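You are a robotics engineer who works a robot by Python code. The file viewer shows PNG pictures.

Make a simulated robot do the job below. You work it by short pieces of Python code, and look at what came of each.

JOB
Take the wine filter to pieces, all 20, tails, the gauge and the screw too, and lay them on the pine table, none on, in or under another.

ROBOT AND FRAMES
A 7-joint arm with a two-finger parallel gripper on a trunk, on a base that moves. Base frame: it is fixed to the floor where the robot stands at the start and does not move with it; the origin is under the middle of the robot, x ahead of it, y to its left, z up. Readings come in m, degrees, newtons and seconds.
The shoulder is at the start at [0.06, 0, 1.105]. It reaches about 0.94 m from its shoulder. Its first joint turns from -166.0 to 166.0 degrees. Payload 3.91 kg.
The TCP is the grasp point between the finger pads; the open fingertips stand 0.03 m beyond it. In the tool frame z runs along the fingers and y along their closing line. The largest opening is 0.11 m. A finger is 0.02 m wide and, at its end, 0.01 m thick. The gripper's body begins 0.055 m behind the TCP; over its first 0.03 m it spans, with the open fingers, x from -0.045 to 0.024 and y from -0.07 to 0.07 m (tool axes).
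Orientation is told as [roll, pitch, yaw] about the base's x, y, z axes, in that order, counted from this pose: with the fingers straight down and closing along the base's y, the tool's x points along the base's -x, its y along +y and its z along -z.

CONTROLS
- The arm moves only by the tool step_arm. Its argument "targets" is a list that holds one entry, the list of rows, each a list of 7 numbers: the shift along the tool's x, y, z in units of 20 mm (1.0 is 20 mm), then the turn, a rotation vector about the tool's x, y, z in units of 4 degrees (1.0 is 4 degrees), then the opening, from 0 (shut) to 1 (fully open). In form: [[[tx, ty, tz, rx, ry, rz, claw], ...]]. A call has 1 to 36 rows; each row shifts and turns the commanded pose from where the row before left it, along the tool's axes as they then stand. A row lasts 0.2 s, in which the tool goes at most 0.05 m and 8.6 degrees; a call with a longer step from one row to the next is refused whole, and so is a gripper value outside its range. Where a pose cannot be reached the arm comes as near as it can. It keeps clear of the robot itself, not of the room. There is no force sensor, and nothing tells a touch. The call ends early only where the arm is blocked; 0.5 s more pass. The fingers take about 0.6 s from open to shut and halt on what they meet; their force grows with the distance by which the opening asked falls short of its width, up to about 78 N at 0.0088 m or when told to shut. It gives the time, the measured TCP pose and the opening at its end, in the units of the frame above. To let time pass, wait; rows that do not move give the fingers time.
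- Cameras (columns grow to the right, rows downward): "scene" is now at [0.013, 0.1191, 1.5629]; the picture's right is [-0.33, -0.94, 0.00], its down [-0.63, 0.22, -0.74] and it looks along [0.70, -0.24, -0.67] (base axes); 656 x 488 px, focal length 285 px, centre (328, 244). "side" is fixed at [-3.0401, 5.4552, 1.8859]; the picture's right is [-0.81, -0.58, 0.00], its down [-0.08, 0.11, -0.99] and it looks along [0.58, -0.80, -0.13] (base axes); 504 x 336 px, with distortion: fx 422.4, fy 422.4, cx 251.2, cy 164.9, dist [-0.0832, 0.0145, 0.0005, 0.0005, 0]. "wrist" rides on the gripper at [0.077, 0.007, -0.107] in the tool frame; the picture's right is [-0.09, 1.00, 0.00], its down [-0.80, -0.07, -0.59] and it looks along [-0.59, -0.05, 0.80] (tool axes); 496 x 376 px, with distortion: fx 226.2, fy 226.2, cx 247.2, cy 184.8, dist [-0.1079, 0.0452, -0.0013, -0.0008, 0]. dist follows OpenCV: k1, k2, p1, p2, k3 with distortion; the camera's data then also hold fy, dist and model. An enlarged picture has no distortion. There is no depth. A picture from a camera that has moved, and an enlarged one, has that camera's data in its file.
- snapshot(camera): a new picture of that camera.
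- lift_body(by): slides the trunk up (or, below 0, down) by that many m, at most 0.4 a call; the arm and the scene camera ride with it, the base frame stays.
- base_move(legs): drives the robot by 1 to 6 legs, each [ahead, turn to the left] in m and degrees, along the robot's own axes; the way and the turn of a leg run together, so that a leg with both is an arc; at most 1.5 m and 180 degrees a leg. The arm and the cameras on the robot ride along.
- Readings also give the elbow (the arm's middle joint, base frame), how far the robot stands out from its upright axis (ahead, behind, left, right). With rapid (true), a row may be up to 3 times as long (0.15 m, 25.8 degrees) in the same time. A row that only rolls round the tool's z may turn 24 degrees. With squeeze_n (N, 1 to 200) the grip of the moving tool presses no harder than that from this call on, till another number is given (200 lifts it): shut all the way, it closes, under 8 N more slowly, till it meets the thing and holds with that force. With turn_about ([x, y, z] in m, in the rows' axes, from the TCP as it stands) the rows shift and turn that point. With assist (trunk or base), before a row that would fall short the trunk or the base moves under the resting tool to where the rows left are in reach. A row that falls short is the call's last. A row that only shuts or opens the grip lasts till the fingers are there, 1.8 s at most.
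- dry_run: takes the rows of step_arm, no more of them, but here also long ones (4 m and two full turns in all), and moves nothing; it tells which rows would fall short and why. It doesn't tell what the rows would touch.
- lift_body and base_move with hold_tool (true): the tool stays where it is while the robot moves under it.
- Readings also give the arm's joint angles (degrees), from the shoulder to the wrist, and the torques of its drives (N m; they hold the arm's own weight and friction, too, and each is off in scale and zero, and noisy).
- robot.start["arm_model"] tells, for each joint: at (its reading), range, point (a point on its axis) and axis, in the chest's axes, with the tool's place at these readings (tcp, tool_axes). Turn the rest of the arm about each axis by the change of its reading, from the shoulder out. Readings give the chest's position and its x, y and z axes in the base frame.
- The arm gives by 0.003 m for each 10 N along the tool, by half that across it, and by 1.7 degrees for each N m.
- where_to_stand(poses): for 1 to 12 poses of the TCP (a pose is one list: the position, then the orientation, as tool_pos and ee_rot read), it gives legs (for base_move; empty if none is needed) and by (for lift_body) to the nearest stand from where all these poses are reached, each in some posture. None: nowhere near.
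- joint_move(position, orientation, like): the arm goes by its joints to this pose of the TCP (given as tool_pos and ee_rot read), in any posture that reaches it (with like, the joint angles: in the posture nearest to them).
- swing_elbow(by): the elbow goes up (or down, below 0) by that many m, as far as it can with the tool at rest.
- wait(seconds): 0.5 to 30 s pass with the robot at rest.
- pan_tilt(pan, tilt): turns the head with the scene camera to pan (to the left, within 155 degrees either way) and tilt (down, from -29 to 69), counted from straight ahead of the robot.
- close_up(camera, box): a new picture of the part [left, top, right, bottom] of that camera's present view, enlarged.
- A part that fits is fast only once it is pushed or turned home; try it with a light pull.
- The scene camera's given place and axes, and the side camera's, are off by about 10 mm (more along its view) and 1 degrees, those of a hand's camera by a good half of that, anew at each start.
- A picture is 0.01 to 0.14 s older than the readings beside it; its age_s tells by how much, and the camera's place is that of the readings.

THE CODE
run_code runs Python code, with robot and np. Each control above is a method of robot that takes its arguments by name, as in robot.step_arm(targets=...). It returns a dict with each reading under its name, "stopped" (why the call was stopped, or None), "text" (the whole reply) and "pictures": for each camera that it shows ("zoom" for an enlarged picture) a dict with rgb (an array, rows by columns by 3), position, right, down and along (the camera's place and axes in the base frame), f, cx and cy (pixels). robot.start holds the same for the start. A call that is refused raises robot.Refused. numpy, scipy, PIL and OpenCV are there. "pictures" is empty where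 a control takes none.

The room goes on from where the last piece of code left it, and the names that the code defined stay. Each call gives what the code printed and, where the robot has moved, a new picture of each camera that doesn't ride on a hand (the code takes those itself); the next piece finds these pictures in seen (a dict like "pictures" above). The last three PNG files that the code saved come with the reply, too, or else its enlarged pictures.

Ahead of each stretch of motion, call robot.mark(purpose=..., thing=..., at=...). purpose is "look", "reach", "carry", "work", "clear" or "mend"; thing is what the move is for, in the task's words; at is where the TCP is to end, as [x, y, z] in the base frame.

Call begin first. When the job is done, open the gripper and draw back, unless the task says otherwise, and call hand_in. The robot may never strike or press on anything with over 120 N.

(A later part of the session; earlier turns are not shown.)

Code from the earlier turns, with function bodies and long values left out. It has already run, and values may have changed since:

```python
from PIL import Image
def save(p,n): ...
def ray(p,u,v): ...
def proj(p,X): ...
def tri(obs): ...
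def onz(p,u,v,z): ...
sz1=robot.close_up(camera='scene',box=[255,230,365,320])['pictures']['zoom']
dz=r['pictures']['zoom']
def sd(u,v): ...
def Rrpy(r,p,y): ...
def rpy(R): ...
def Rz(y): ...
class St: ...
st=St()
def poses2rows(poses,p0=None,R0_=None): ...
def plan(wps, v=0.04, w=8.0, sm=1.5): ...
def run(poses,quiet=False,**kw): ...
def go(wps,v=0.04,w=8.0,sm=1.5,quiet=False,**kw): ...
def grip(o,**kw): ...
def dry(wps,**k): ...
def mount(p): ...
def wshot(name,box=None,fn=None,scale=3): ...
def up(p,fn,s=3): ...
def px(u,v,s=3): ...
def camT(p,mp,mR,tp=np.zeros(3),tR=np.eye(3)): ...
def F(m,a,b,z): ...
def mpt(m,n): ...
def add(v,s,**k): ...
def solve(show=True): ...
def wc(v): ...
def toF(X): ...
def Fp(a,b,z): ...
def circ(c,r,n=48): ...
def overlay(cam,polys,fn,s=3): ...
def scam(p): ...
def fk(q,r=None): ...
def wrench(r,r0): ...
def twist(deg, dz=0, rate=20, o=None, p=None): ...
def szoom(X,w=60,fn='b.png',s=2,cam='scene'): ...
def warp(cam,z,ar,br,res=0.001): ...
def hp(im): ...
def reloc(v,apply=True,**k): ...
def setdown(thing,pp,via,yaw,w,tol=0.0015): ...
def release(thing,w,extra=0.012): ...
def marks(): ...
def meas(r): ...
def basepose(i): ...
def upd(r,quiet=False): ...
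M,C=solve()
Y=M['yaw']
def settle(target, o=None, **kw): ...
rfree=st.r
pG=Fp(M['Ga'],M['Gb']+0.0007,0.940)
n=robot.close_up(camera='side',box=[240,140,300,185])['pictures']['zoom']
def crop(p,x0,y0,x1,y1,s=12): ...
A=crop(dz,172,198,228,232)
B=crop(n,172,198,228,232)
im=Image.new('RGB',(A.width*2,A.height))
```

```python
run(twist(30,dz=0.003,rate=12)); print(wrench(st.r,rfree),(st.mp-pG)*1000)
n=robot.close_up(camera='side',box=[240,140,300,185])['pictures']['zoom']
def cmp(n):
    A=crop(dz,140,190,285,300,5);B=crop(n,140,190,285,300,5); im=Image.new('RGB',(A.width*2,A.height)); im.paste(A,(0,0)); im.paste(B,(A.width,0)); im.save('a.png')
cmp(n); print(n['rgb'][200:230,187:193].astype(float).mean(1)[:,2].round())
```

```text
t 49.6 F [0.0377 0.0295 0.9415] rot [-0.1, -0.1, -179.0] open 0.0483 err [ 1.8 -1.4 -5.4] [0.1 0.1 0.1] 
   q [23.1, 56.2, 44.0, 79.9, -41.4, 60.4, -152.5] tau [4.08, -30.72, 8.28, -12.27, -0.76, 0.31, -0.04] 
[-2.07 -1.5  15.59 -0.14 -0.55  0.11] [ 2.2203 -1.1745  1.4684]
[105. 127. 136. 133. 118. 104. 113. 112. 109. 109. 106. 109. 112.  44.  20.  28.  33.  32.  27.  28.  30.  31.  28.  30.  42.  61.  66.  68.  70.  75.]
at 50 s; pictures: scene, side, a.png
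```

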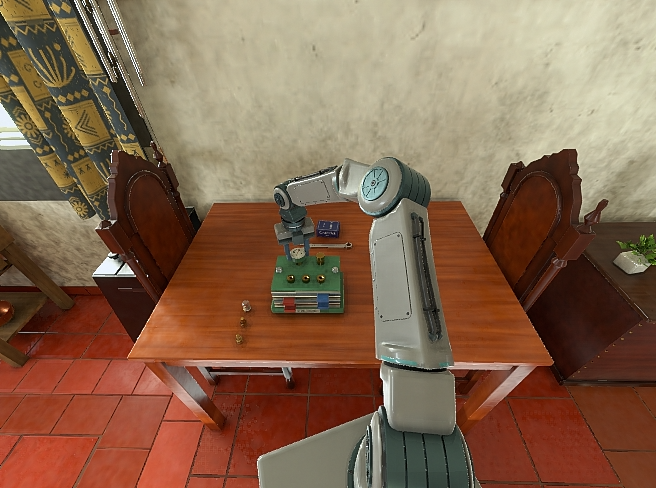

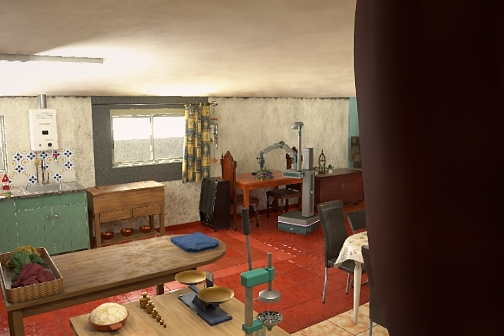

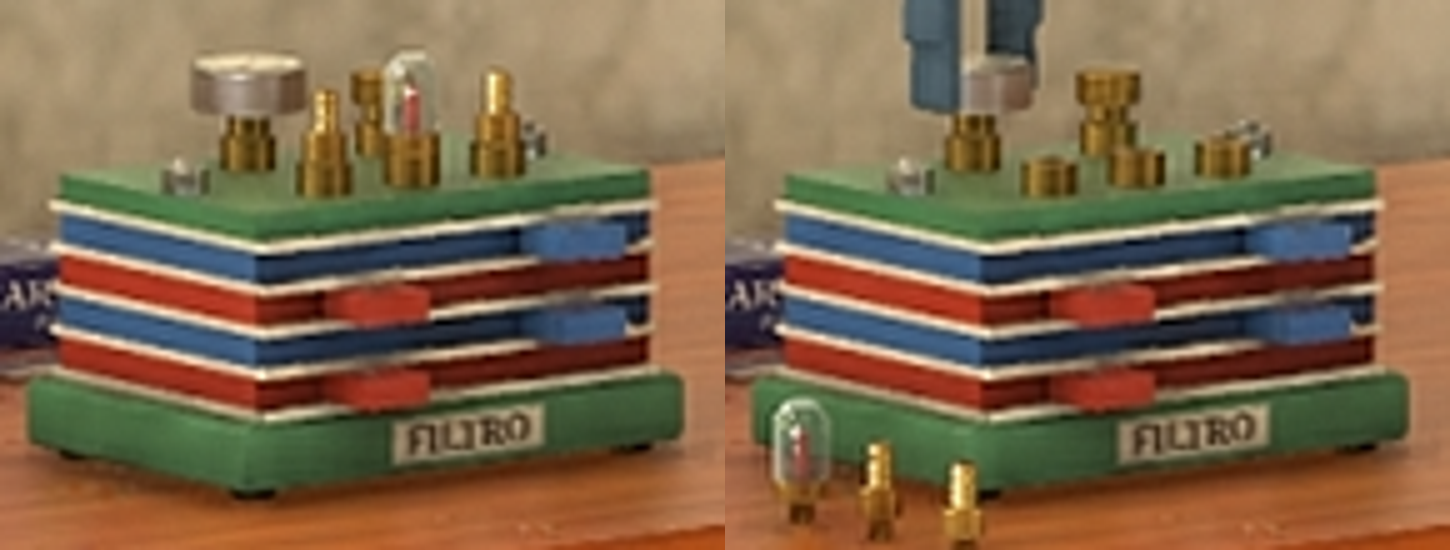

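```python
def side_edge():
    n=robot.close_up(camera='side',box=[240,140,300,185])['pictures']['zoom']; return n
def rewind(axis,deg,o,z=None):
    p=np.array([axis[0],axis[1],st.mp[2] if z is None else z])
    run([(p,st.R,st.o),(p,st.R,o)],quiet=True)
    run(twist(-deg,rate=23))
rewind(pG,360,0.059,z=0.941)
n=side_edge(); print(n['rgb'][200:230,187:193].astype(float).mean(1)[:,2].round())
tg=np.array([pG[0],pG[1],0.941]); rfree=st.r
settle(tg,0,squeeze_n=35); z0=st.mp[2]
ps=twist(360,dz=0.0045,rate=23); run(ps); print('rise',(st.mp[2]-z0)*1000,wrench(st.r,rfree))
n=side_edge(); cmp(n); print(n['rgb'][200:230,187:193].astype(float).mean(1)[:,2].round())
```

```text
t 54.5 F [0.0352 0.0291 0.9416] rot [-0.2, -0.1, -179.3] open 0.0596 err [-0.3 -0.8  0.6] [ 0.2  0.1 -0.2] 
   q [-24.2, 53.7, -36.9, 79.8, 34.9, 58.2, 159.2] tau [1.81, -22.52, -2.43, -8.36, 0.07, -0.05, -0.02] 
[112. 137. 148. 134.  97.  81.  92.  92.  92.  92.  90.  92. 108.  57.  25.  24.  30.  30.  24.  23.  25.  28.  24.  24.  40.  63.  67.  69.  72.  77.]
t 55.6 F [0.0355 0.0291 0.9415] rot [-0.1, 0.0, -179.0] open 0.0484 err [-0.2 -1.4  1. ] [0.1 0.  0.1] 
   q [-24.1, 53.8, -36.8, 79.6, 34.9, 58.2, 159.1] tau [1.06, -22.81, -2.66, -7.88, 0.18, -0.02, 0.07] 
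t 59.4 F [0.035  0.0296 0.9424] rot [-0.1, -0.1, -178.9] open 0.0485 err [-0.5 -0.8 -2.7] [0.1 0.1 0.2] 
   q [23.0, 56.4, 44.1, 79.6, -41.4, 60.9, -152.4] tau [1.87, -27.34, 8.81, -10.86, -0.24, -0.31, 0.02] 
rise 0.8524904692140955 [-1.01  4.85 13.09 -0.36 -0.49  0.05]
[118. 138. 134. 102.  89.  94.  97.  98.  98.  98.  98. 100.  95.  39.  20.  36.  28.  22.  28.  30.  31.  32.  29.  29.  42.  58.  66.  68.  70.  73.]
at 59 s; pictures: scene, side, a.png
```

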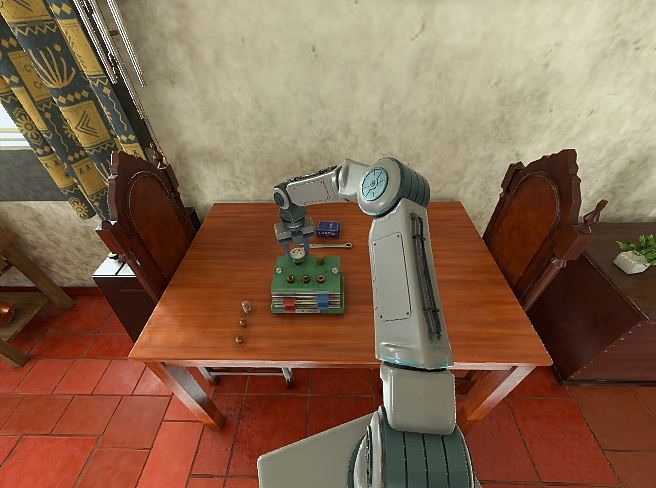

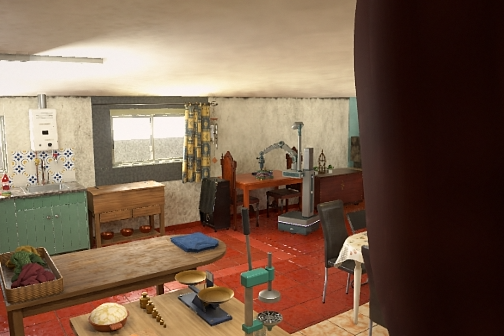

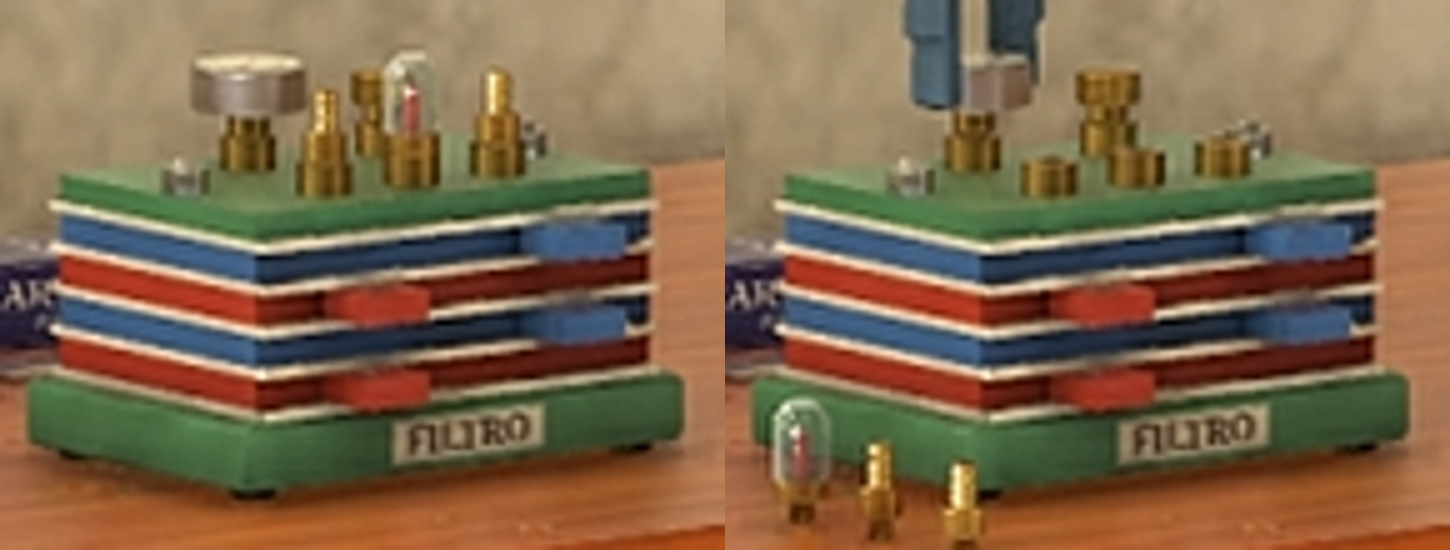

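```python
n=robot.close_up(camera='scene',box=[255,230,365,320])['pictures']['zoom']
A=crop(sz1,200,85,330,205,5);B=crop(n,200,85,330,205,5); im=Image.new('RGB',(A.width*2,A.height)); im.paste(A,(0,0)); im.paste(B,(A.width,0)); im.save('a.png')
c=scam(sz1); print('px per mm',proj(c,Fp(0.035,0.029,0.925))-proj(c,Fp(0.035,0.029,0.924)))
for p in (sz1,n): print(p['rgb'][94:103,258:266,2].mean(1).round(),p['rgb'][172:196,262:270,1].mean(1).round(),p['rgb'][136:145,170:200,1].mean(1).round())
z=robot.close_up(camera='side',box=[255,160,270,171])['pictures']['zoom']; 
u,v=proj(z,Fp(0.035,0.029,0.9))[0]; crop(z,int(u)-60,int(v)-55,int(u)+80,int(v)+15,8).save('b.png')
```

```text
px per mm [[-0.1602 -1.2196]]
[ 34.  35.  33.  59. 146. 222. 213. 208. 200.] [88. 89. 90. 89. 90. 91. 45. 47. 46. 43. 43. 41. 40. 42. 39. 38. 40. 39. 34. 30. 36. 72. 66. 76.] [ 75.  77.  76. 123. 137. 142. 144. 143. 143.]
[ 36.  34. 103. 150. 175. 164. 165. 163. 163.] [88. 93. 91. 89. 88. 84. 51. 55. 54. 52. 46. 46. 44. 43. 41. 41. 40. 40. 39. 37. 32. 31. 74. 75.] [ 76.  77.  79.  81.  87. 129. 132. 132. 133.]
at 59 s; pictures: a.png, b.png
```

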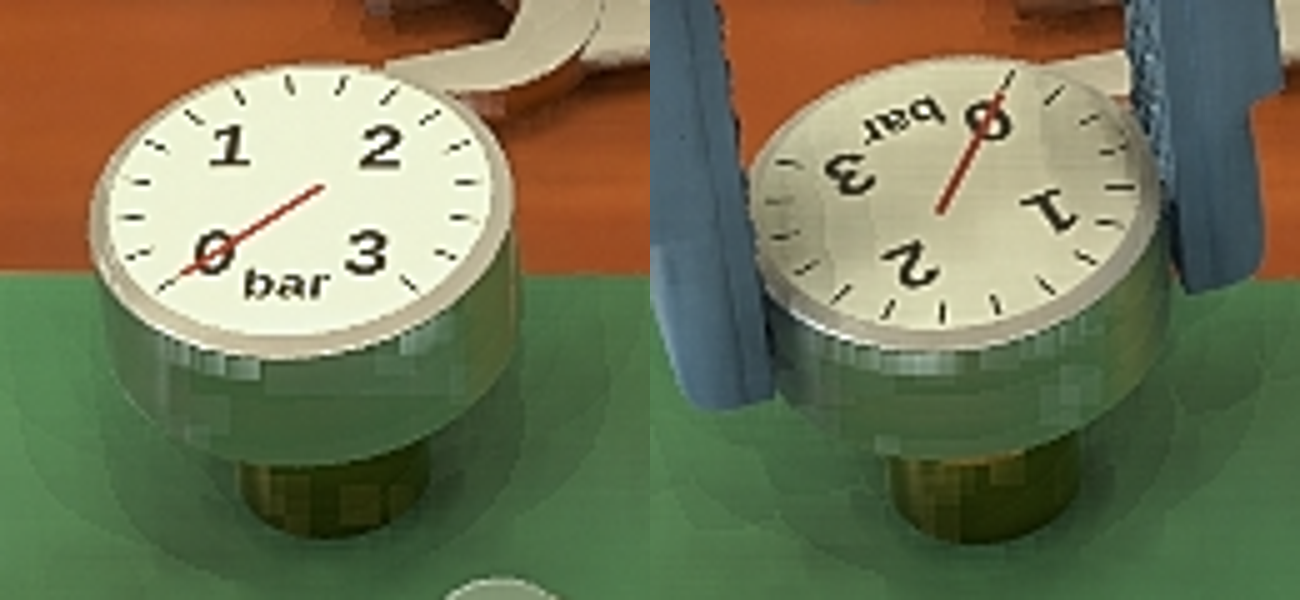

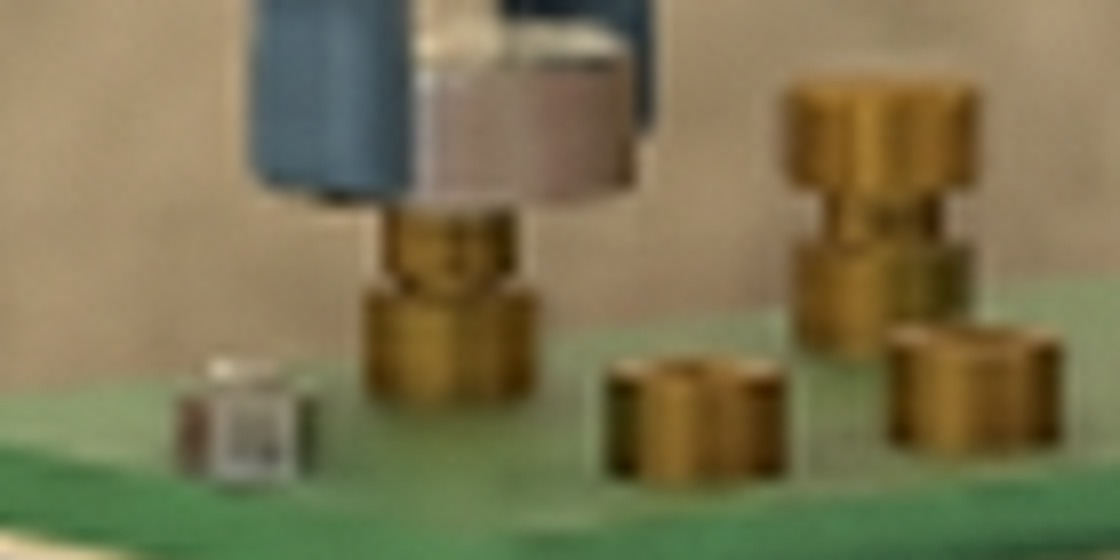

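```python
def stroke(axis,z,o,sq,deg=360,pitch=0.0015,pull=0.003,back=None):
    rewind(axis,back or deg,o,z=z); tg=np.array([axis[0],axis[1],z])
    settle(tg,0,squeeze_n=sq,quiet=True); z0=st.mp[2]; e0=st.mp[2]-st.p[2]
    run(twist(deg,dz=pitch*deg/360+pull,rate=23)); rise=st.mp[2]-z0; print('rise',round(rise*1000,1),'of',round((pitch*deg/360+pull)*1000,1),'tau2',st.r['joint torques'][1])
    return rise
rise=stroke(pG,0.9425,0.059,35)
def sidez(X,fn='b.png'):
    z=robot.close_up(camera='side',box=[255,160,270,171])['pictures']['zoom']; u,v=proj(z,X)[0]; crop(z,int(u)-70,max(0,int(v)-70),int(u)+70,int(v)+10,7).save(fn)
sidez(Fp(0.035,0.029,0.9))
```

```text
t 63.8 F [0.0364 0.0279 0.9421] rot [-0.2, -0.1, -179.3] open 0.0595 err [ 0.4 -2.3 -0.4] [ 0.2  0.1 -0.2] 
   q [-24.4, 54.0, -37.6, 79.7, 35.7, 58.4, 158.7] tau [1.19, -22.59, -2.67, -7.82, 0.08, 0.03, -0.01] 
t 68.8 F [0.0356 0.0291 0.9437] rot [0.0, -0.2, -178.8] open 0.0483 err [ 0.5 -2.7 -3.6] [-0.   0.2  0.3] 
   q [22.8, 55.8, 43.5, 79.8, -40.6, 60.7, -153.0] tau [1.37, -29.93, 9.95, -11.64, -0.08, -0.52, -0.02] 
rise 1.9 of 4.5 tau2 -29.93
at 69 s; pictures: scene, side, b.png
```

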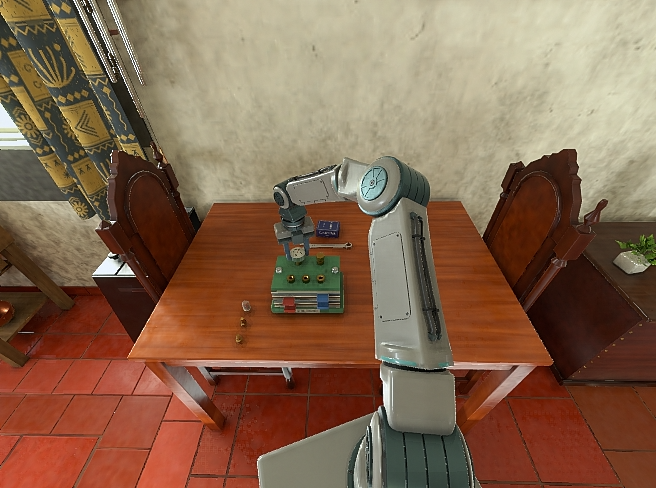

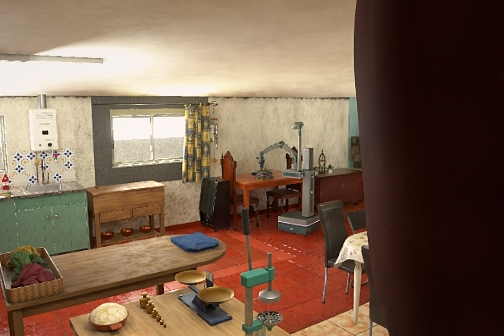

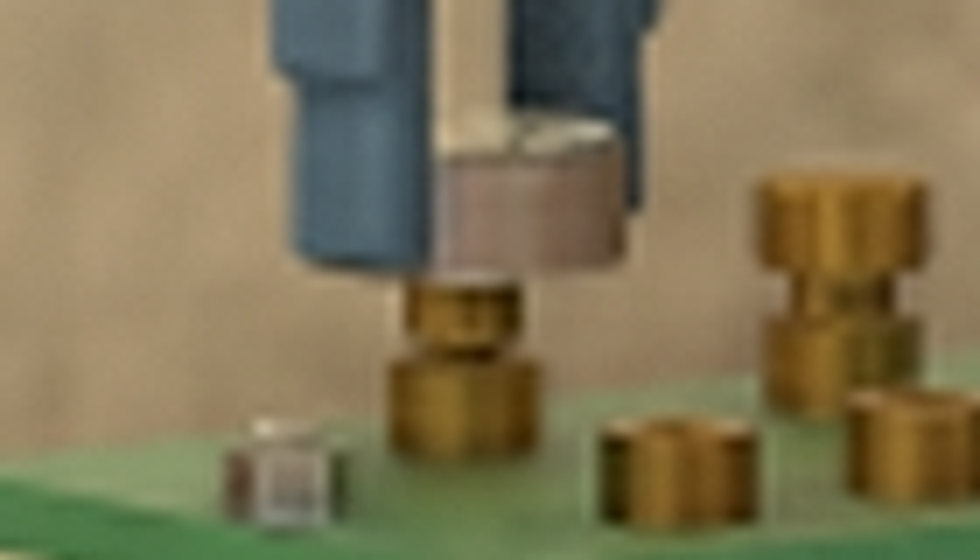

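```python
z=0.944
for i in range(3):
    rise=stroke(pG,z,0.059,35); z+=0.0013
    if st.r['joint torques'][1]>-25.3: print('free'); break
sidez(Fp(0.035,0.029,0.9))
```

```text
t 73.8 F [0.0355 0.0286 0.9444] rot [0.0, 0.0, -179.2] open 0.0596 err [-0.1 -1.3  0.4] [ 0.   0.  -0.1] 
   q [-24.3, 53.4, -37.1, 79.8, 34.6, 58.4, 159.3] tau [1.64, -22.49, -3.13, -7.58, 0.03, -0.03, 0.03] 
t 78.6 F [0.0355 0.0296 0.946 ] rot [0.2, -0.2, -178.8] open 0.0483 err [ 0.1 -1.4 -2.2] [-0.2  0.2  0.3] 
   q [23.0, 56.0, 44.3, 79.8, -41.5, 61.1, -152.4] tau [0.06, -28.1, 10.11, -11.17, 0.09, -0.52, -0.03] 
rise 2.3 of 4.5 tau2 -28.1
t 83.2 F [0.0376 0.0296 0.9464] rot [0.1, -0.2, -179.3] open 0.0591 err [ 2.1 -1.1  1.1] [-0.1  0.2 -0.2] 
   q [-24.4, 53.9, -37.6, 79.1, 35.0, 59.0, 159.3] tau [1.71, -22.45, -3.01, -7.94, 0.04, 0.12, 0.02] 
t 88.3 F [0.0343 0.0286 0.9493] rot [0.0, 0.2, -178.9] open 0.0482 err [ 0.4 -1.8  0.4] [ 0.  -0.2  0.2] 
   q [23.2, 55.4, 44.2, 80.1, -41.0, 61.0, -152.6] tau [1.15, -22.14, 6.95, -7.51, 0.25, 0.2, 0.0] 
rise 4.7 of 4.5 tau2 -22.14
free
at 88 s; pictures: scene, side, b.png
```

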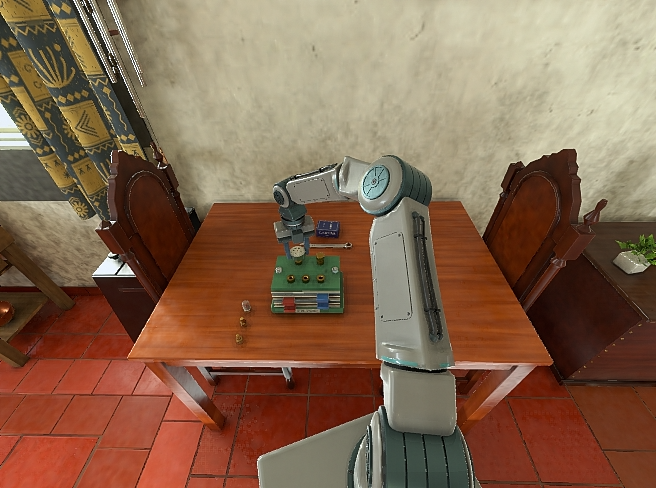

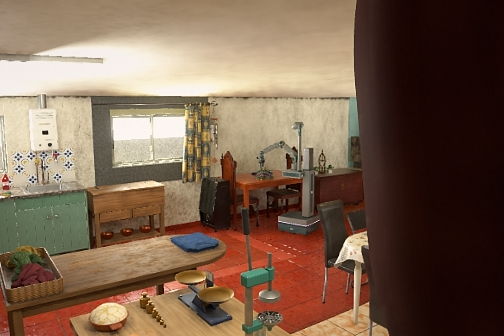

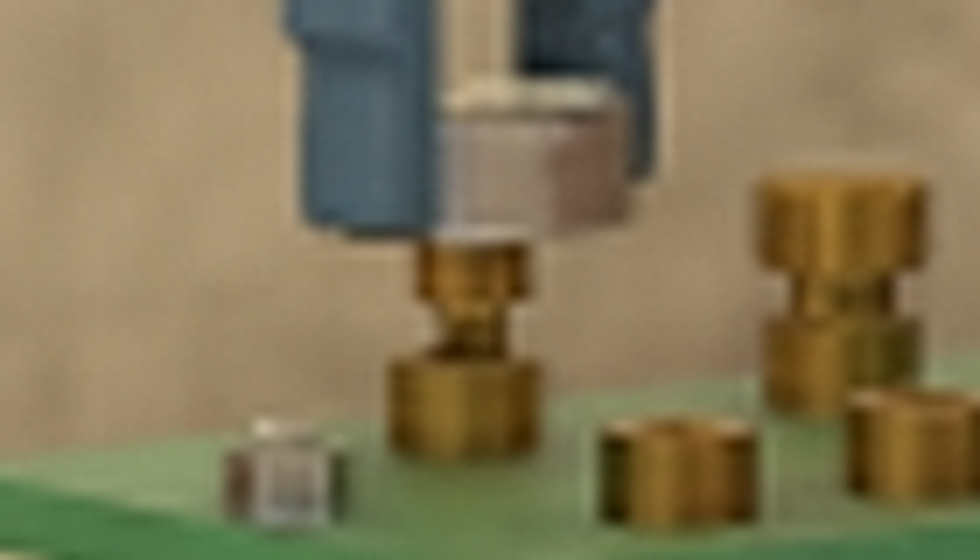

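```python
pp=Fp(0.0,0.215,0.8155)
robot.mark(purpose='carry',thing='gauge',at=list(pp))
go([(st.p+[0,0,0.025],None,None,0.015),(Fp(0.02,0.12,0.985),Rz(100),None),(Fp(0.0,0.215,0.965),Rz(25),None),(pp+[0,0,0.09],Rz(Y+15),None),(pp+[0,0,0.04],None,None),(pp+[0,0,0.010],None,None,0.02)],w=17)
z=szoom(st.mp-[0,0,0.03],10,'c.png',2,'side')
```

```text
Traceback (most recent call last):
  File "code34", line 4, in <module>
    go([(st.p+[0,0,0.025],None,None,0.015),(Fp(0.02,0.12,0.985),Rz(100),None),(Fp(0.0,0.215,0.965),Rz(25),None),(pp+[0,0,0.09],Rz(Y+15),None),(pp+[0,0,0.04],None,None),(pp+[0,0,0.010],None,None,0.02)],w=17)
    ~~^^^^^^^^^^^^^^^^^^^^^^^^^^^^^^^^^^^^^^^^^^^^^^^^^^^^^^^^^^^^^^^^^^^^^^^^^^^^^^^^^^^^^^^^^^^^^^^^^^^^^^^^^^^^^^^^^^^^^^^^^^^^^^^^^^^^^^^^^^^^^^^^^^^^^^^^^^^^^^^^^^^^^^^^^^^^^^^^^^^^^^^^^^^^^^^^^^^^^^^^
  File "code6", line 41, in go
    def go(wps,v=0.04,w=8.0,sm=1.5,quiet=False,**kw): return run(plan(wps,v,w,sm),quiet,**kw)
                                                             ~~~^^^^^^^^^^^^^^^^^^^^^^^^^^^^^
  File "code6", line 36, in run
    ch=poses[i:i+36]; r=robot.step_arm(targets=[poses2rows(ch)],**kw)
                        ~~~~~~~~~~~~~~^^^^^^^^^^^^^^^^^^^^^^^^^^^^^^^
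Refused: row 3 steps farther than a row can; nothing moved
at 88 s; pictures: scene, side
```

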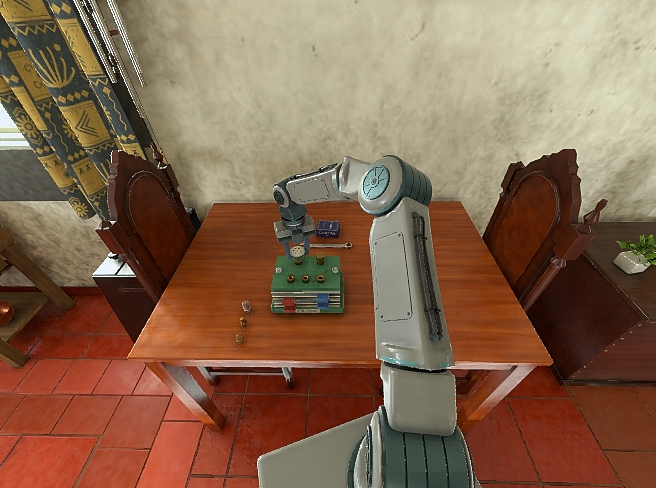

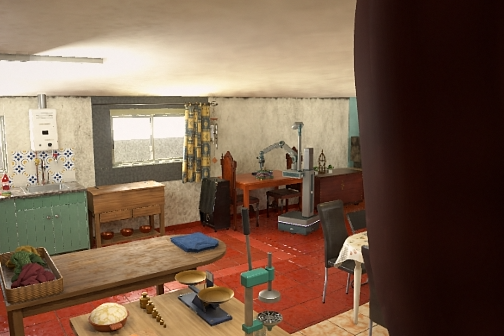

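```python
go([(st.p+[0,0,0.025],Rz(170),None,0.015),(Fp(0.02,0.12,0.985),Rz(105),None),(Fp(0.0,0.215,0.965),Rz(45),None),(pp+[0,0,0.07],Rz(Y+20),None),(pp+[0,0,0.04],Rz(Y+15),None),(pp+[0,0,0.010],None,None,0.02)],w=8.4)
z=szoom(st.mp-[0,0,0.03],10,'c.png',2,'side')
```

```text
t 93.8 F [0.0013 0.2125 0.8276] rot [-0.1, 0.0, -4.0] open 0.0482 err [ 0.5 -2.8  2.1] [-0.1  0.   0.1] 
   q [-15.5, 68.0, 6.0, 59.4, -7.2, 52.9, 26.1] tau [1.3, -27.41, 2.87, -8.78, 0.27, 0.01, -0.01]
at 94 s; pictures: scene, side, c.png
```

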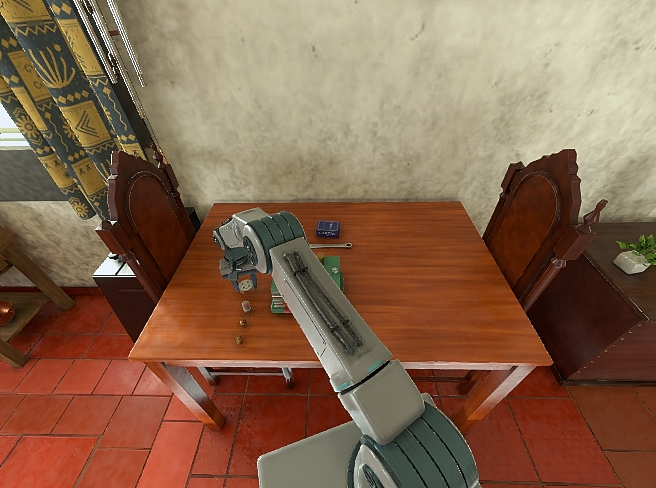

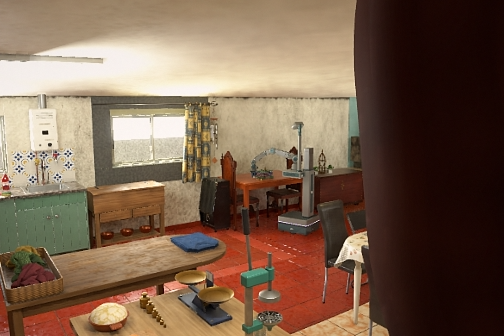

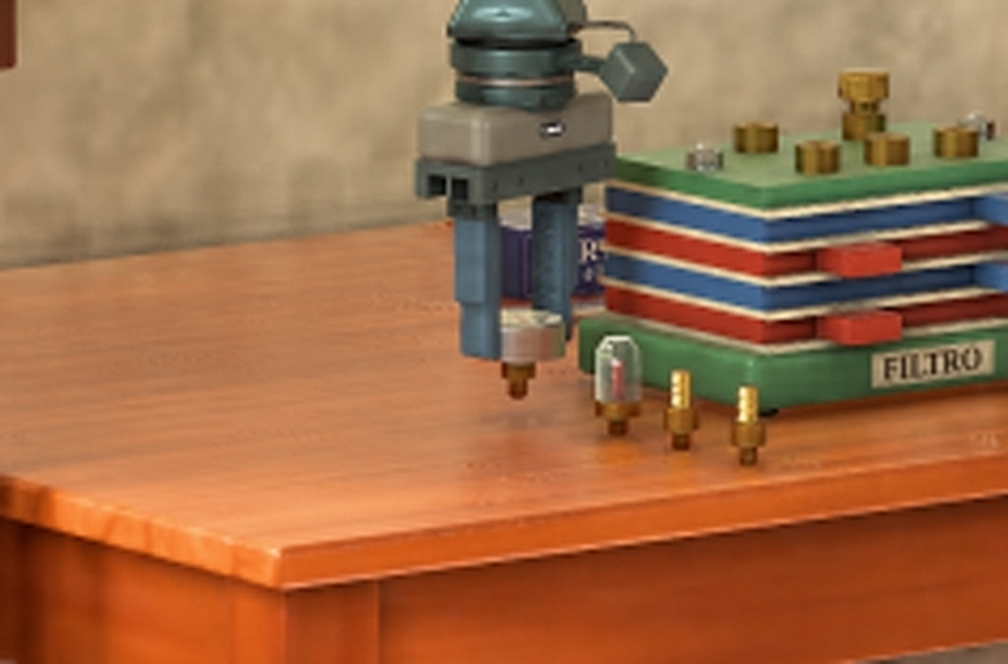

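```python
r0=st.r; p=st.p.copy(); p[2]=0.8138
go([(p,None,None,0.006)],sm=1); w=wrench(st.r,r0); print(w)
assert w[2]<-1.5
release('gauge',0.0485,0.013)
pV=Fp(M['Va'],M['Vb'],0.932)
robot.mark(purpose='reach',thing='screw',at=list(pV))
go([(st.p+[0,0,0.05],None,None,0.025),(Fp(0.0,0.21,0.97),Rz(-35),None),(Fp(0.02,0.08,0.985),Rz(-105),0.045),(pV+[0,0,0.04],Rz(-172),0.038),(pV+[0,0,0.02],Rz(-179),None,0.02)],w=8.4)
wshot('v1',[160,85,330,215]); overlay(wc('v1'),marks(),'a.png',2); szoom(Fp(-0.08,0.2,0.78),110,s=1);
```

```text
t 94.8 F [0.0015 0.2137 0.8157] rot [0.0, -0.3, -3.9] open 0.0482 err [ 1.  -1.7  1.9] [-0.  -0.3  0.2] 
   q [-15.6, 69.4, 5.9, 58.6, -7.1, 52.1, 26.0] tau [1.82, -24.54, 2.29, -7.23, 0.2, 0.39, 0.01] 
[-0.31 -0.93 -3.69 -0.06  0.24 -0.02]
t 101.4 F [ 0.0376 -0.0428  0.9535] rot [-0.1, 0.0, -179.2] open 0.0384 err [-0.1 -1.1  1.5] [ 0.1  0.  -0.2] 
   q [-16.5, 48.8, -32.8, 85.1, 29.9, 55.0, 154.4] tau [0.96, -22.06, -2.28, -8.53, 0.09, 0.0, 0.02]
at 101 s; pictures: scene, side, a.png, b.png
```

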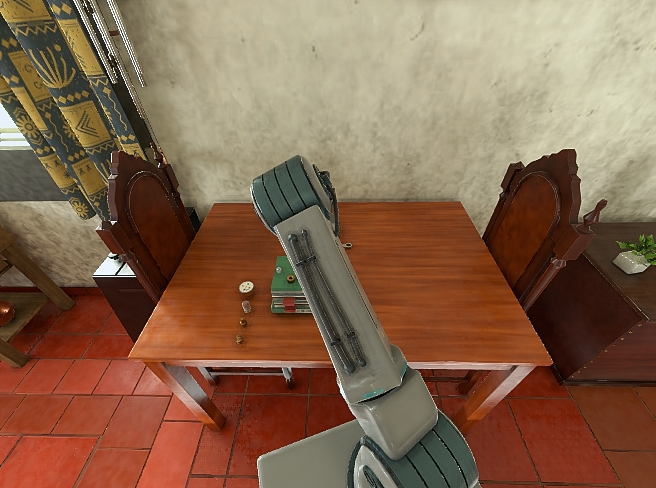

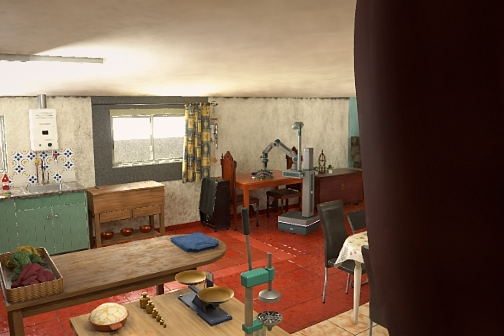

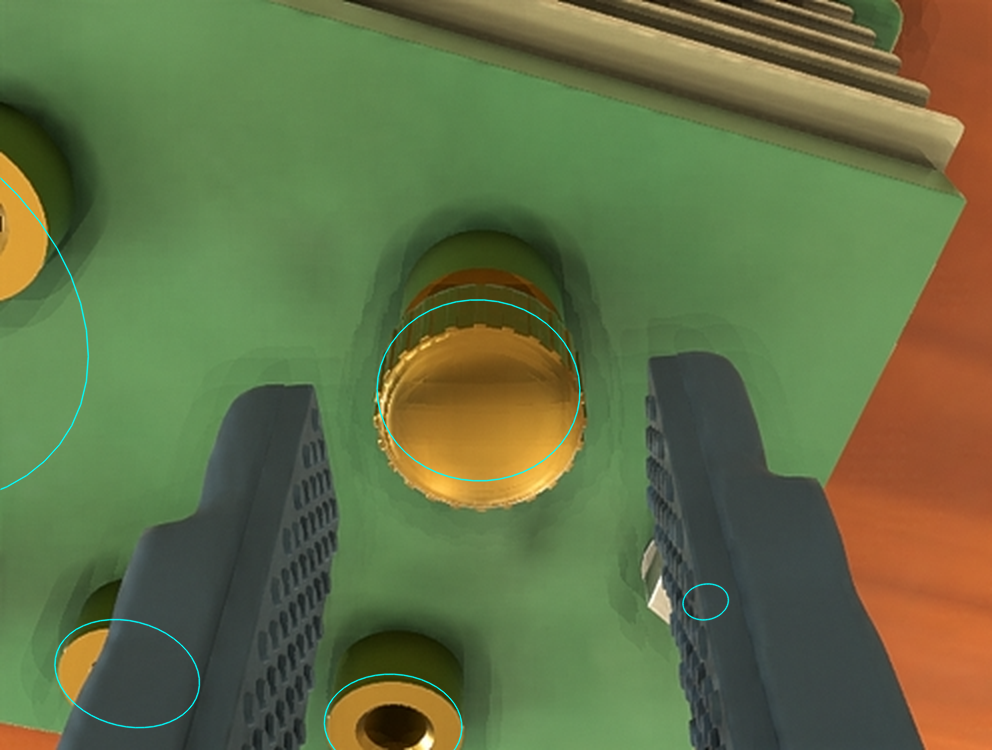

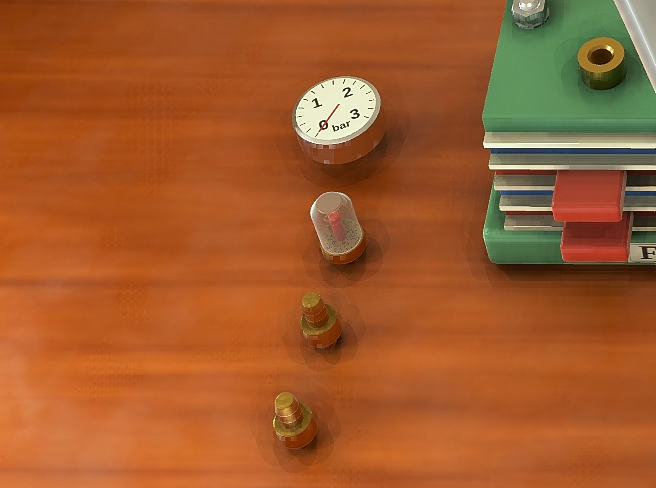

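```python
_mpt=mpt
def mpt(m,n):
    if n.startswith('sock'): return F(m,m['Ta'],{'R':-m['Tb'],'L':m['Tb'],'C':0}[n[4]],m['zh']+0.014)
    if n.startswith('q'): return F(m,m['Pa'],m['Pb']*(1 if n[2]=='L' else -1),m['z1']-(int(n[1])-1)*m['dzs'])
    return _mpt(m,n)
add('v1',2,vent=(480,415),hFR=(965,200),sockR=(393,729),q1R=(963,127))
add('j1',2,sockR=(288,278),sockL=(719,169))
M,C=solve(); Y=M['yaw']; zh=M['zh']
pV=Fp(M['Va'],M['Vb'],M['zv']+0.02); print(toF(pV))
d=(st.p-st.mp)*0.5
go([(pV+d,None,None,0.015)]); rfree=st.r
settle(pV,0,squeeze_n=45); print(wrench(st.r,rfree),(st.mp-pV)*1000)
robot.mark(purpose='work',thing='screw',at=list(pV+[0,0,0.008])); z0=st.mp[2]
run(twist(360,dz=0.0042,rate=23)); print('rise',(st.mp[2]-z0)*1000)
sidez(Fp(0.035,0.0,0.9))
```

```text
{'x': 0.624, 'y': 0.0091, 'yaw': -19.1432, 'Ha': 0.0692, 'Hb': 0.1044, 'zh': 0.8796, 'Sb': 0.0895, 'zs': 0.8929, 'Ta': -0.0395, 'Tb': 0.0457, 'zt': 0.9238, 'Va': 0.036, 'Vb': -0.0417, 'zv': 0.914, 'Ga': 0.0348, 'Gb': 0.0291, 'zg': 0.9253, 'zgl': 0.9338, 'Pa': 0.0765, 'Pb': 0.1044, 'z1': 0.8674, 'dzs': 0.0179, 'fw': 0.0091}
sd [0.0005 0.0004 0.1818 0.0002 0.0003 0.0009] mount [0.2433 0.6777 2.9142] [-0.5285  0.0256 -0.4977] [0.5169 0.4208 0.5835] scene [ 5.7604  1.1709 -7.744 ] [ 1.2699 -0.0495  1.1148] 
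poses [[ 0.4 -0.3 -0.1 -0.8  0.6 -0.2]
 [ 0.2  0.3  0.   0.3  0.5 -2.5]
 [-0.1 -0.1  0.5  0.3 -0.4  0.5]
 [-0.4 -0.2  0.3  0.6 -1.3 -1.2]
 [-0.8  0.  -0.5 -0.2  0.1  0.8]
 [ 0.5  0.3 -0.2  0.4  0.   1.5]]
[(('w0b', 'hNR'), array([0.5, 2.7])), (('w0b', 'studR'), array([2.5, 2.3])), (('w0b', 'gauge'), array([-0.1,  2.4])), (('sz0', 'hNR'), array([0.5, 2.3])), (('sz0', 'hNL'), array([-0.3,  1.9])), (('dz', 'vent'), array([ 3. , -0.3])), (('dz', 'hNL'), array([-2.9,  3.3])), (('g1', 'tailR'), array([-0.5, -2. ])), (('g1', 'glass'), array([0.2, 2.4])), (('g1f', 'studL'), array([2.2, 1.7])), (('i1', 'studL'), array([3.5, 1.2])), (('i1', 'glass'), array([-0.1, -3.9])), (('j1', 'studL'), array([ 2. , -1.9])), (('j1', 'glass'), array([ 0.4, -1.8])), (('j1', 'sockR'), array([-0.3,  3.1])), (('j1', 'sockL'), array([-1.2,  3. ])), (('f1a', (-0.01, -0.0301, 0.03)), array([ 0.2, -2.8])), (('f0', (-0.01, -0.0551, 0.03)), array([-0. ,  2.1])), (('g1', (0.01, 0.0156, 0.03)), array([-2.5,  0.5]))] 70.63268990451434
[ 0.036  -0.0417  0.934 ]
t 102.5 F [ 0.0367 -0.0431  0.9347] rot [0.0, 0.0, -179.1] open 0.0384 err [ 0.2 -2.1  1.5] [ 0.   0.  -0.1] 
   q [-16.2, 50.3, -32.1, 85.7, 30.7, 53.0, 153.8] tau [1.49, -22.14, -1.99, -7.67, 0.24, -0.04, -0.01] 
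t 103.8 F [ 0.0361 -0.0428  0.9331] rot [0.0, 0.1, -179.1] open 0.0252 err [-0.2 -2.8  0.4] [ 0.  -0.1 -0.1] 
   q [-16.3, 50.3, -32.1, 85.9, 30.8, 52.8, 153.8] tau [0.26, -22.06, -1.53, -6.66, 0.14, 0.45, 0.04] 
[-4.24  2.3   0.65 -0.44 -0.35 -0.05] [-0.2847 -1.0022 -0.9498]
t 107.6 F [ 0.0364 -0.0427  0.9361] rot [0.1, 0.1, -178.8] open 0.0251 err [ 0.1 -2.8 -0.8] [-0.1 -0.1  0.2] 
   q [34.1, 56.5, 49.5, 86.1, -47.4, 59.6, -153.8] tau [1.89, -27.73, 10.41, -10.71, -0.3, -0.39, -0.02] 
rise 3.0302352430724433
at 108 s; pictures: scene, side, b.png
```

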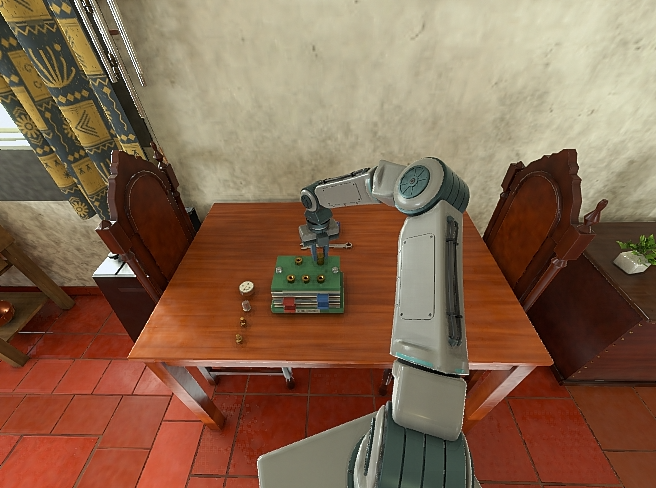

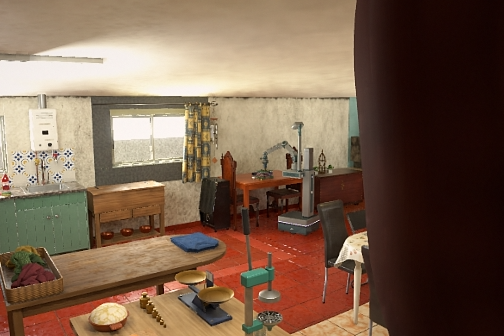

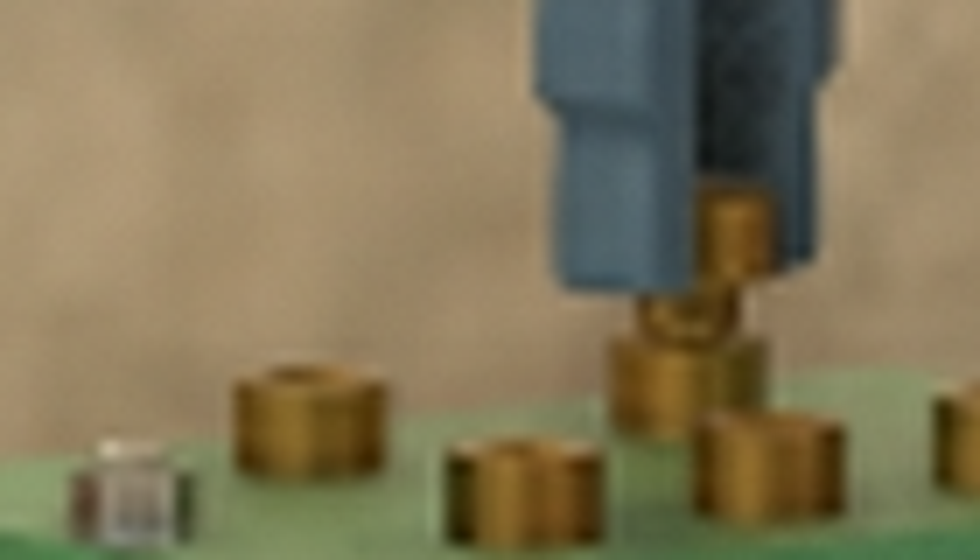

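```python
pV=Fp(M['Va'],M['Vb']-0.0005,M['zv']+0.02); z=0.9362
for i in range(4):
    rise=stroke(pV,z,0.036,45,pull=0.0027); z+=0.0014
    if st.r['joint torques'][1]>-24.5: print('free'); break
sidez(Fp(0.035,0.0,0.9))
```

```text
t 112.3 F [ 0.0361 -0.0444  0.9369] rot [-0.2, 0.0, -179.0] open 0.0363 err [-0.7 -2.1  0.7] [0.2 0.  0. ] 
   q [-16.0, 49.9, -32.0, 85.7, 30.5, 53.4, 153.6] tau [1.8, -21.88, -1.9, -8.42, 0.04, 0.12, -0.01] 
t 117.3 F [ 0.0374 -0.0418  0.9385] rot [0.0, 0.1, -179.0] open 0.0251 err [ 0.9 -1.7 -1.4] [ 0.  -0.1  0. ] 
   q [34.1, 56.3, 49.5, 85.9, -46.9, 59.9, -154.0] tau [1.11, -25.32, 9.29, -8.74, 0.16, 0.44, -0.02] 
rise 0.5 of 4.2 tau2 -25.32
t 122.2 F [ 0.0372 -0.0436  0.9393] rot [0.1, 0.0, -179.1] open 0.0361 err [ 0.7 -1.7  1.7] [-0.1 -0.  -0.1] 
   q [-16.5, 49.9, -32.6, 85.8, 30.6, 53.4, 153.8] tau [1.86, -21.72, -2.5, -7.82, 0.1, 0.11, 0.01] 
t 127.2 F [ 0.0366 -0.0426  0.9391] rot [0.0, 0.0, -178.8] open 0.0252 err [ 1.  -1.9 -1.3] [0.  0.  0.2] 
   q [34.7, 56.6, 50.6, 86.0, -47.8, 60.6, -153.6] tau [3.1, -26.79, 9.06, -10.57, -0.59, 0.08, 0.03] 
rise 0.7 of 4.2 tau2 -26.79
t 131.7 F [ 0.0357 -0.0437  0.941 ] rot [-0.2, 0.2, -179.1] open 0.0362 err [-0.7 -1.3  2. ] [ 0.2 -0.2 -0.1] 
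   q [-16.0, 49.3, -31.9, 86.0, 30.2, 53.3, 153.9] tau [1.07, -21.71, -1.78, -7.78, 0.09, -0.04, -0.04] 
t 136.7 F [ 0.0368 -0.0419  0.9433] rot [-0.1, -0.1, -178.5] open 0.0251 err [ 0.2 -1.   1.6] [0.1 0.1 0.5] 
   q [34.6, 56.6, 50.8, 85.4, -47.4, 61.2, -154.2] tau [2.25, -22.38, 7.55, -8.8, -0.39, -0.36, 0.0] 
rise 3.4 of 4.2 tau2 -22.38
free
at 137 s; pictures: scene, side, b.png
```

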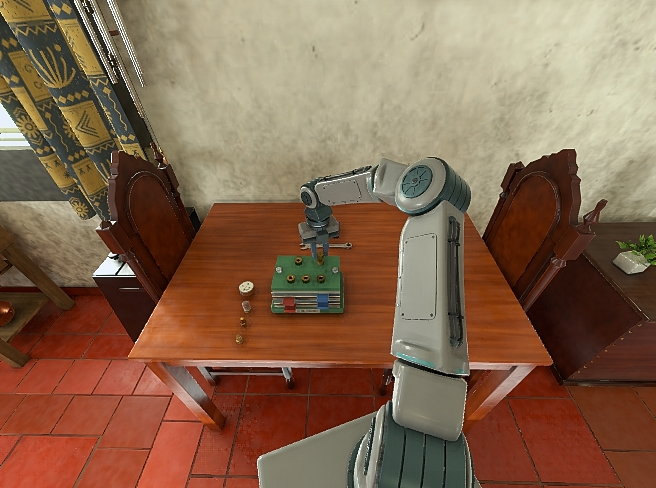

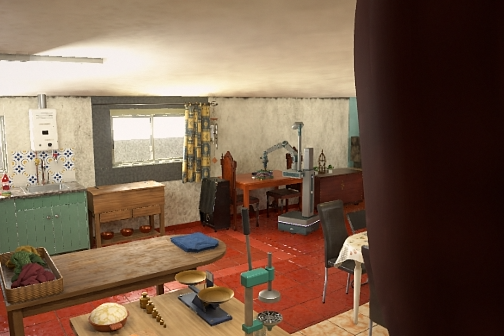

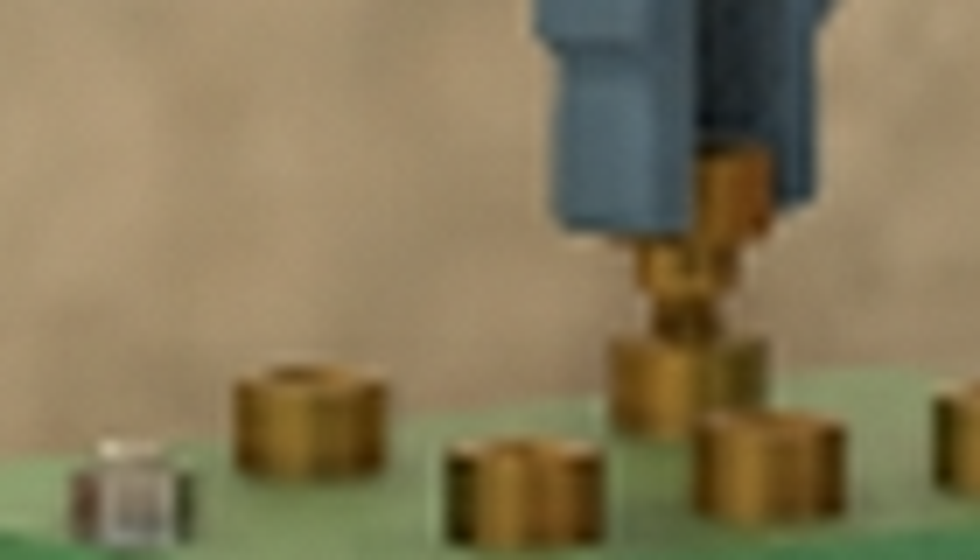

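```python
pp=Fp(-0.07,0.265,0.8108)
robot.mark(purpose='carry',thing='screw',at=list(pp))
go([(st.p+[0,0,0.004],None,None,0.003)],sm=1)
assert st.r['joint torques'][1]>-24.5
go([(st.p+[0,0,0.025],Rz(170),None,0.015),(Fp(-0.01,0.12,0.985),Rz(105),None),(Fp(-0.07,0.265,0.95),Rz(45),None),(pp+[0,0,0.07],Rz(Y+20),None),(pp+[0,0,0.04],Rz(Y+15),None),(pp+[0,0,0.010],None,None,0.02)],w=8.4)
z=szoom(st.mp-[0,0,0.03],10,'c.png',2,'side')
```

```text
t 137.5 F [ 0.0378 -0.043   0.948 ] rot [0.0, 0.0, -178.9] open 0.0251 err [ 0.8 -2.3  2.4] [0.  0.  0.1] 
   q [34.7, 56.1, 50.9, 85.4, -47.2, 61.5, -154.1] tau [1.35, -21.69, 7.73, -7.46, 0.23, 0.12, -0.01] 
t 143.2 F [-0.07    0.2645  0.8228] rot [0.1, -0.3, -4.0] open 0.0251 err [-0.2 -0.5  2. ] [ 0.1 -0.3  0.1] 
   q [-20.9, 65.3, 9.3, 66.5, -11.2, 48.7, 36.3] tau [1.14, -26.82, 2.8, -8.4, 0.14, 0.02, -0.02]
at 143 s; pictures: scene, side, c.png
```

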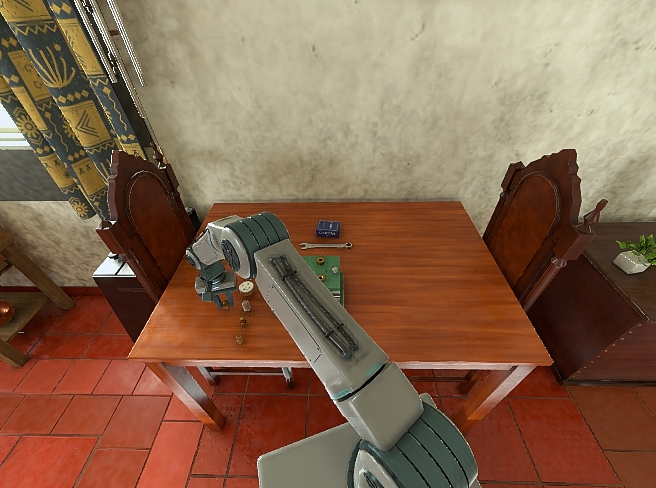

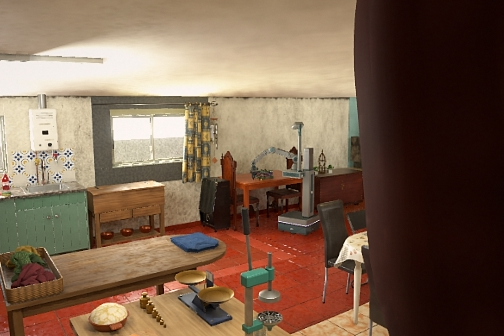

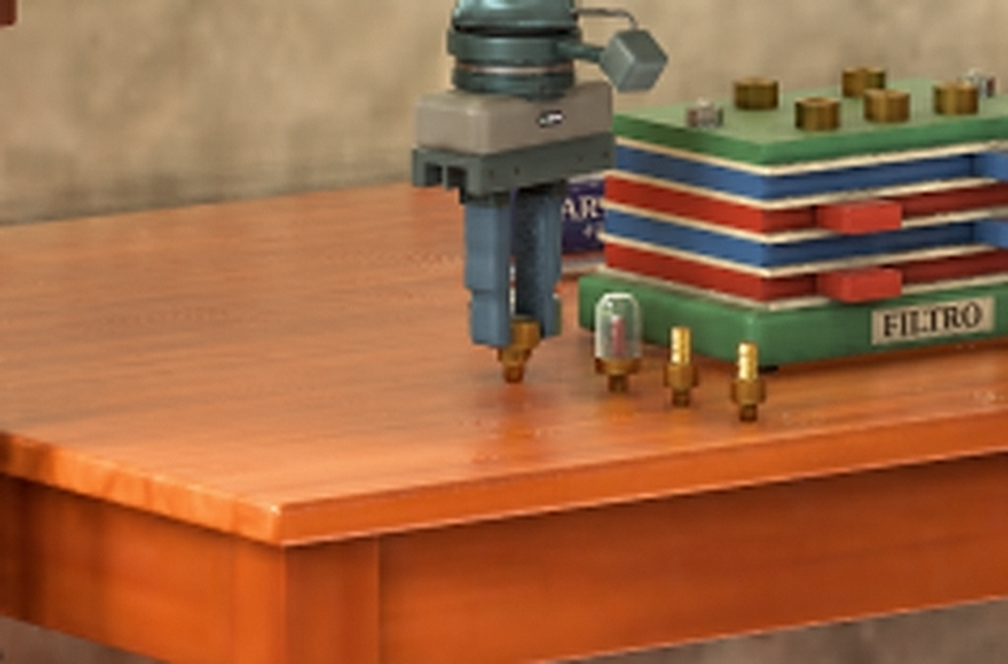

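```python
r0=st.r; p=st.p.copy(); p[2]=0.8077
go([(p,None,None,0.006)],sm=1); w=wrench(st.r,r0); print(w)
assert w[2]<-1.5
release('screw',0.0255,0.013)
def hexfit(v,pts,s=3,z=None):
    P=np.array([toF(onz(wc(v),*px(*q,s),z or zh+0.010)) for q in pts])[:,:2]; c=P.mean(0); d=(P-c)@[1,1j]
    return c,np.degrees(np.angle((d**6).sum()))/6,np.abs(d).mean()
print(hexfit('f1a',[(373,551),(448,575),(458,655),(393,697),(317,668),(304,594)]))
print(hexfit('f1b',[(1040,615),(1102,653),(1082,724),(1001,765),(940,732),(955,658)]))
print(hexfit('i1',[(1111,497),(1167,513),(1172,572),(1117,614),(1062,596),(1055,538)]))
```

```text
t 144.3 F [-0.0693  0.2638  0.8113] rot [0.1, -0.3, -3.9] open 0.0251 err [ 0.3 -1.4  3.6] [ 0.1 -0.3  0.2] 
   q [-20.9, 66.6, 9.1, 66.0, -11.3, 47.9, 36.2] tau [1.1, -22.54, 2.71, -7.65, 0.21, -0.12, -0.01] 
[ 5.53  2.82 -7.65 -0.41  1.06 -0.01]
(array([-0.0002, -0.0893]), np.float64(1.0136949153011483), np.float64(0.009854778239279856))
(array([-0.    ,  0.0895]), np.float64(0.06000099871085653), np.float64(0.0098165773610374))
(array([-0.0003,  0.0903]), np.float64(-1.6521659978677123), np.float64(0.009532643794042462))
at 146 s; pictures: scene, side
```

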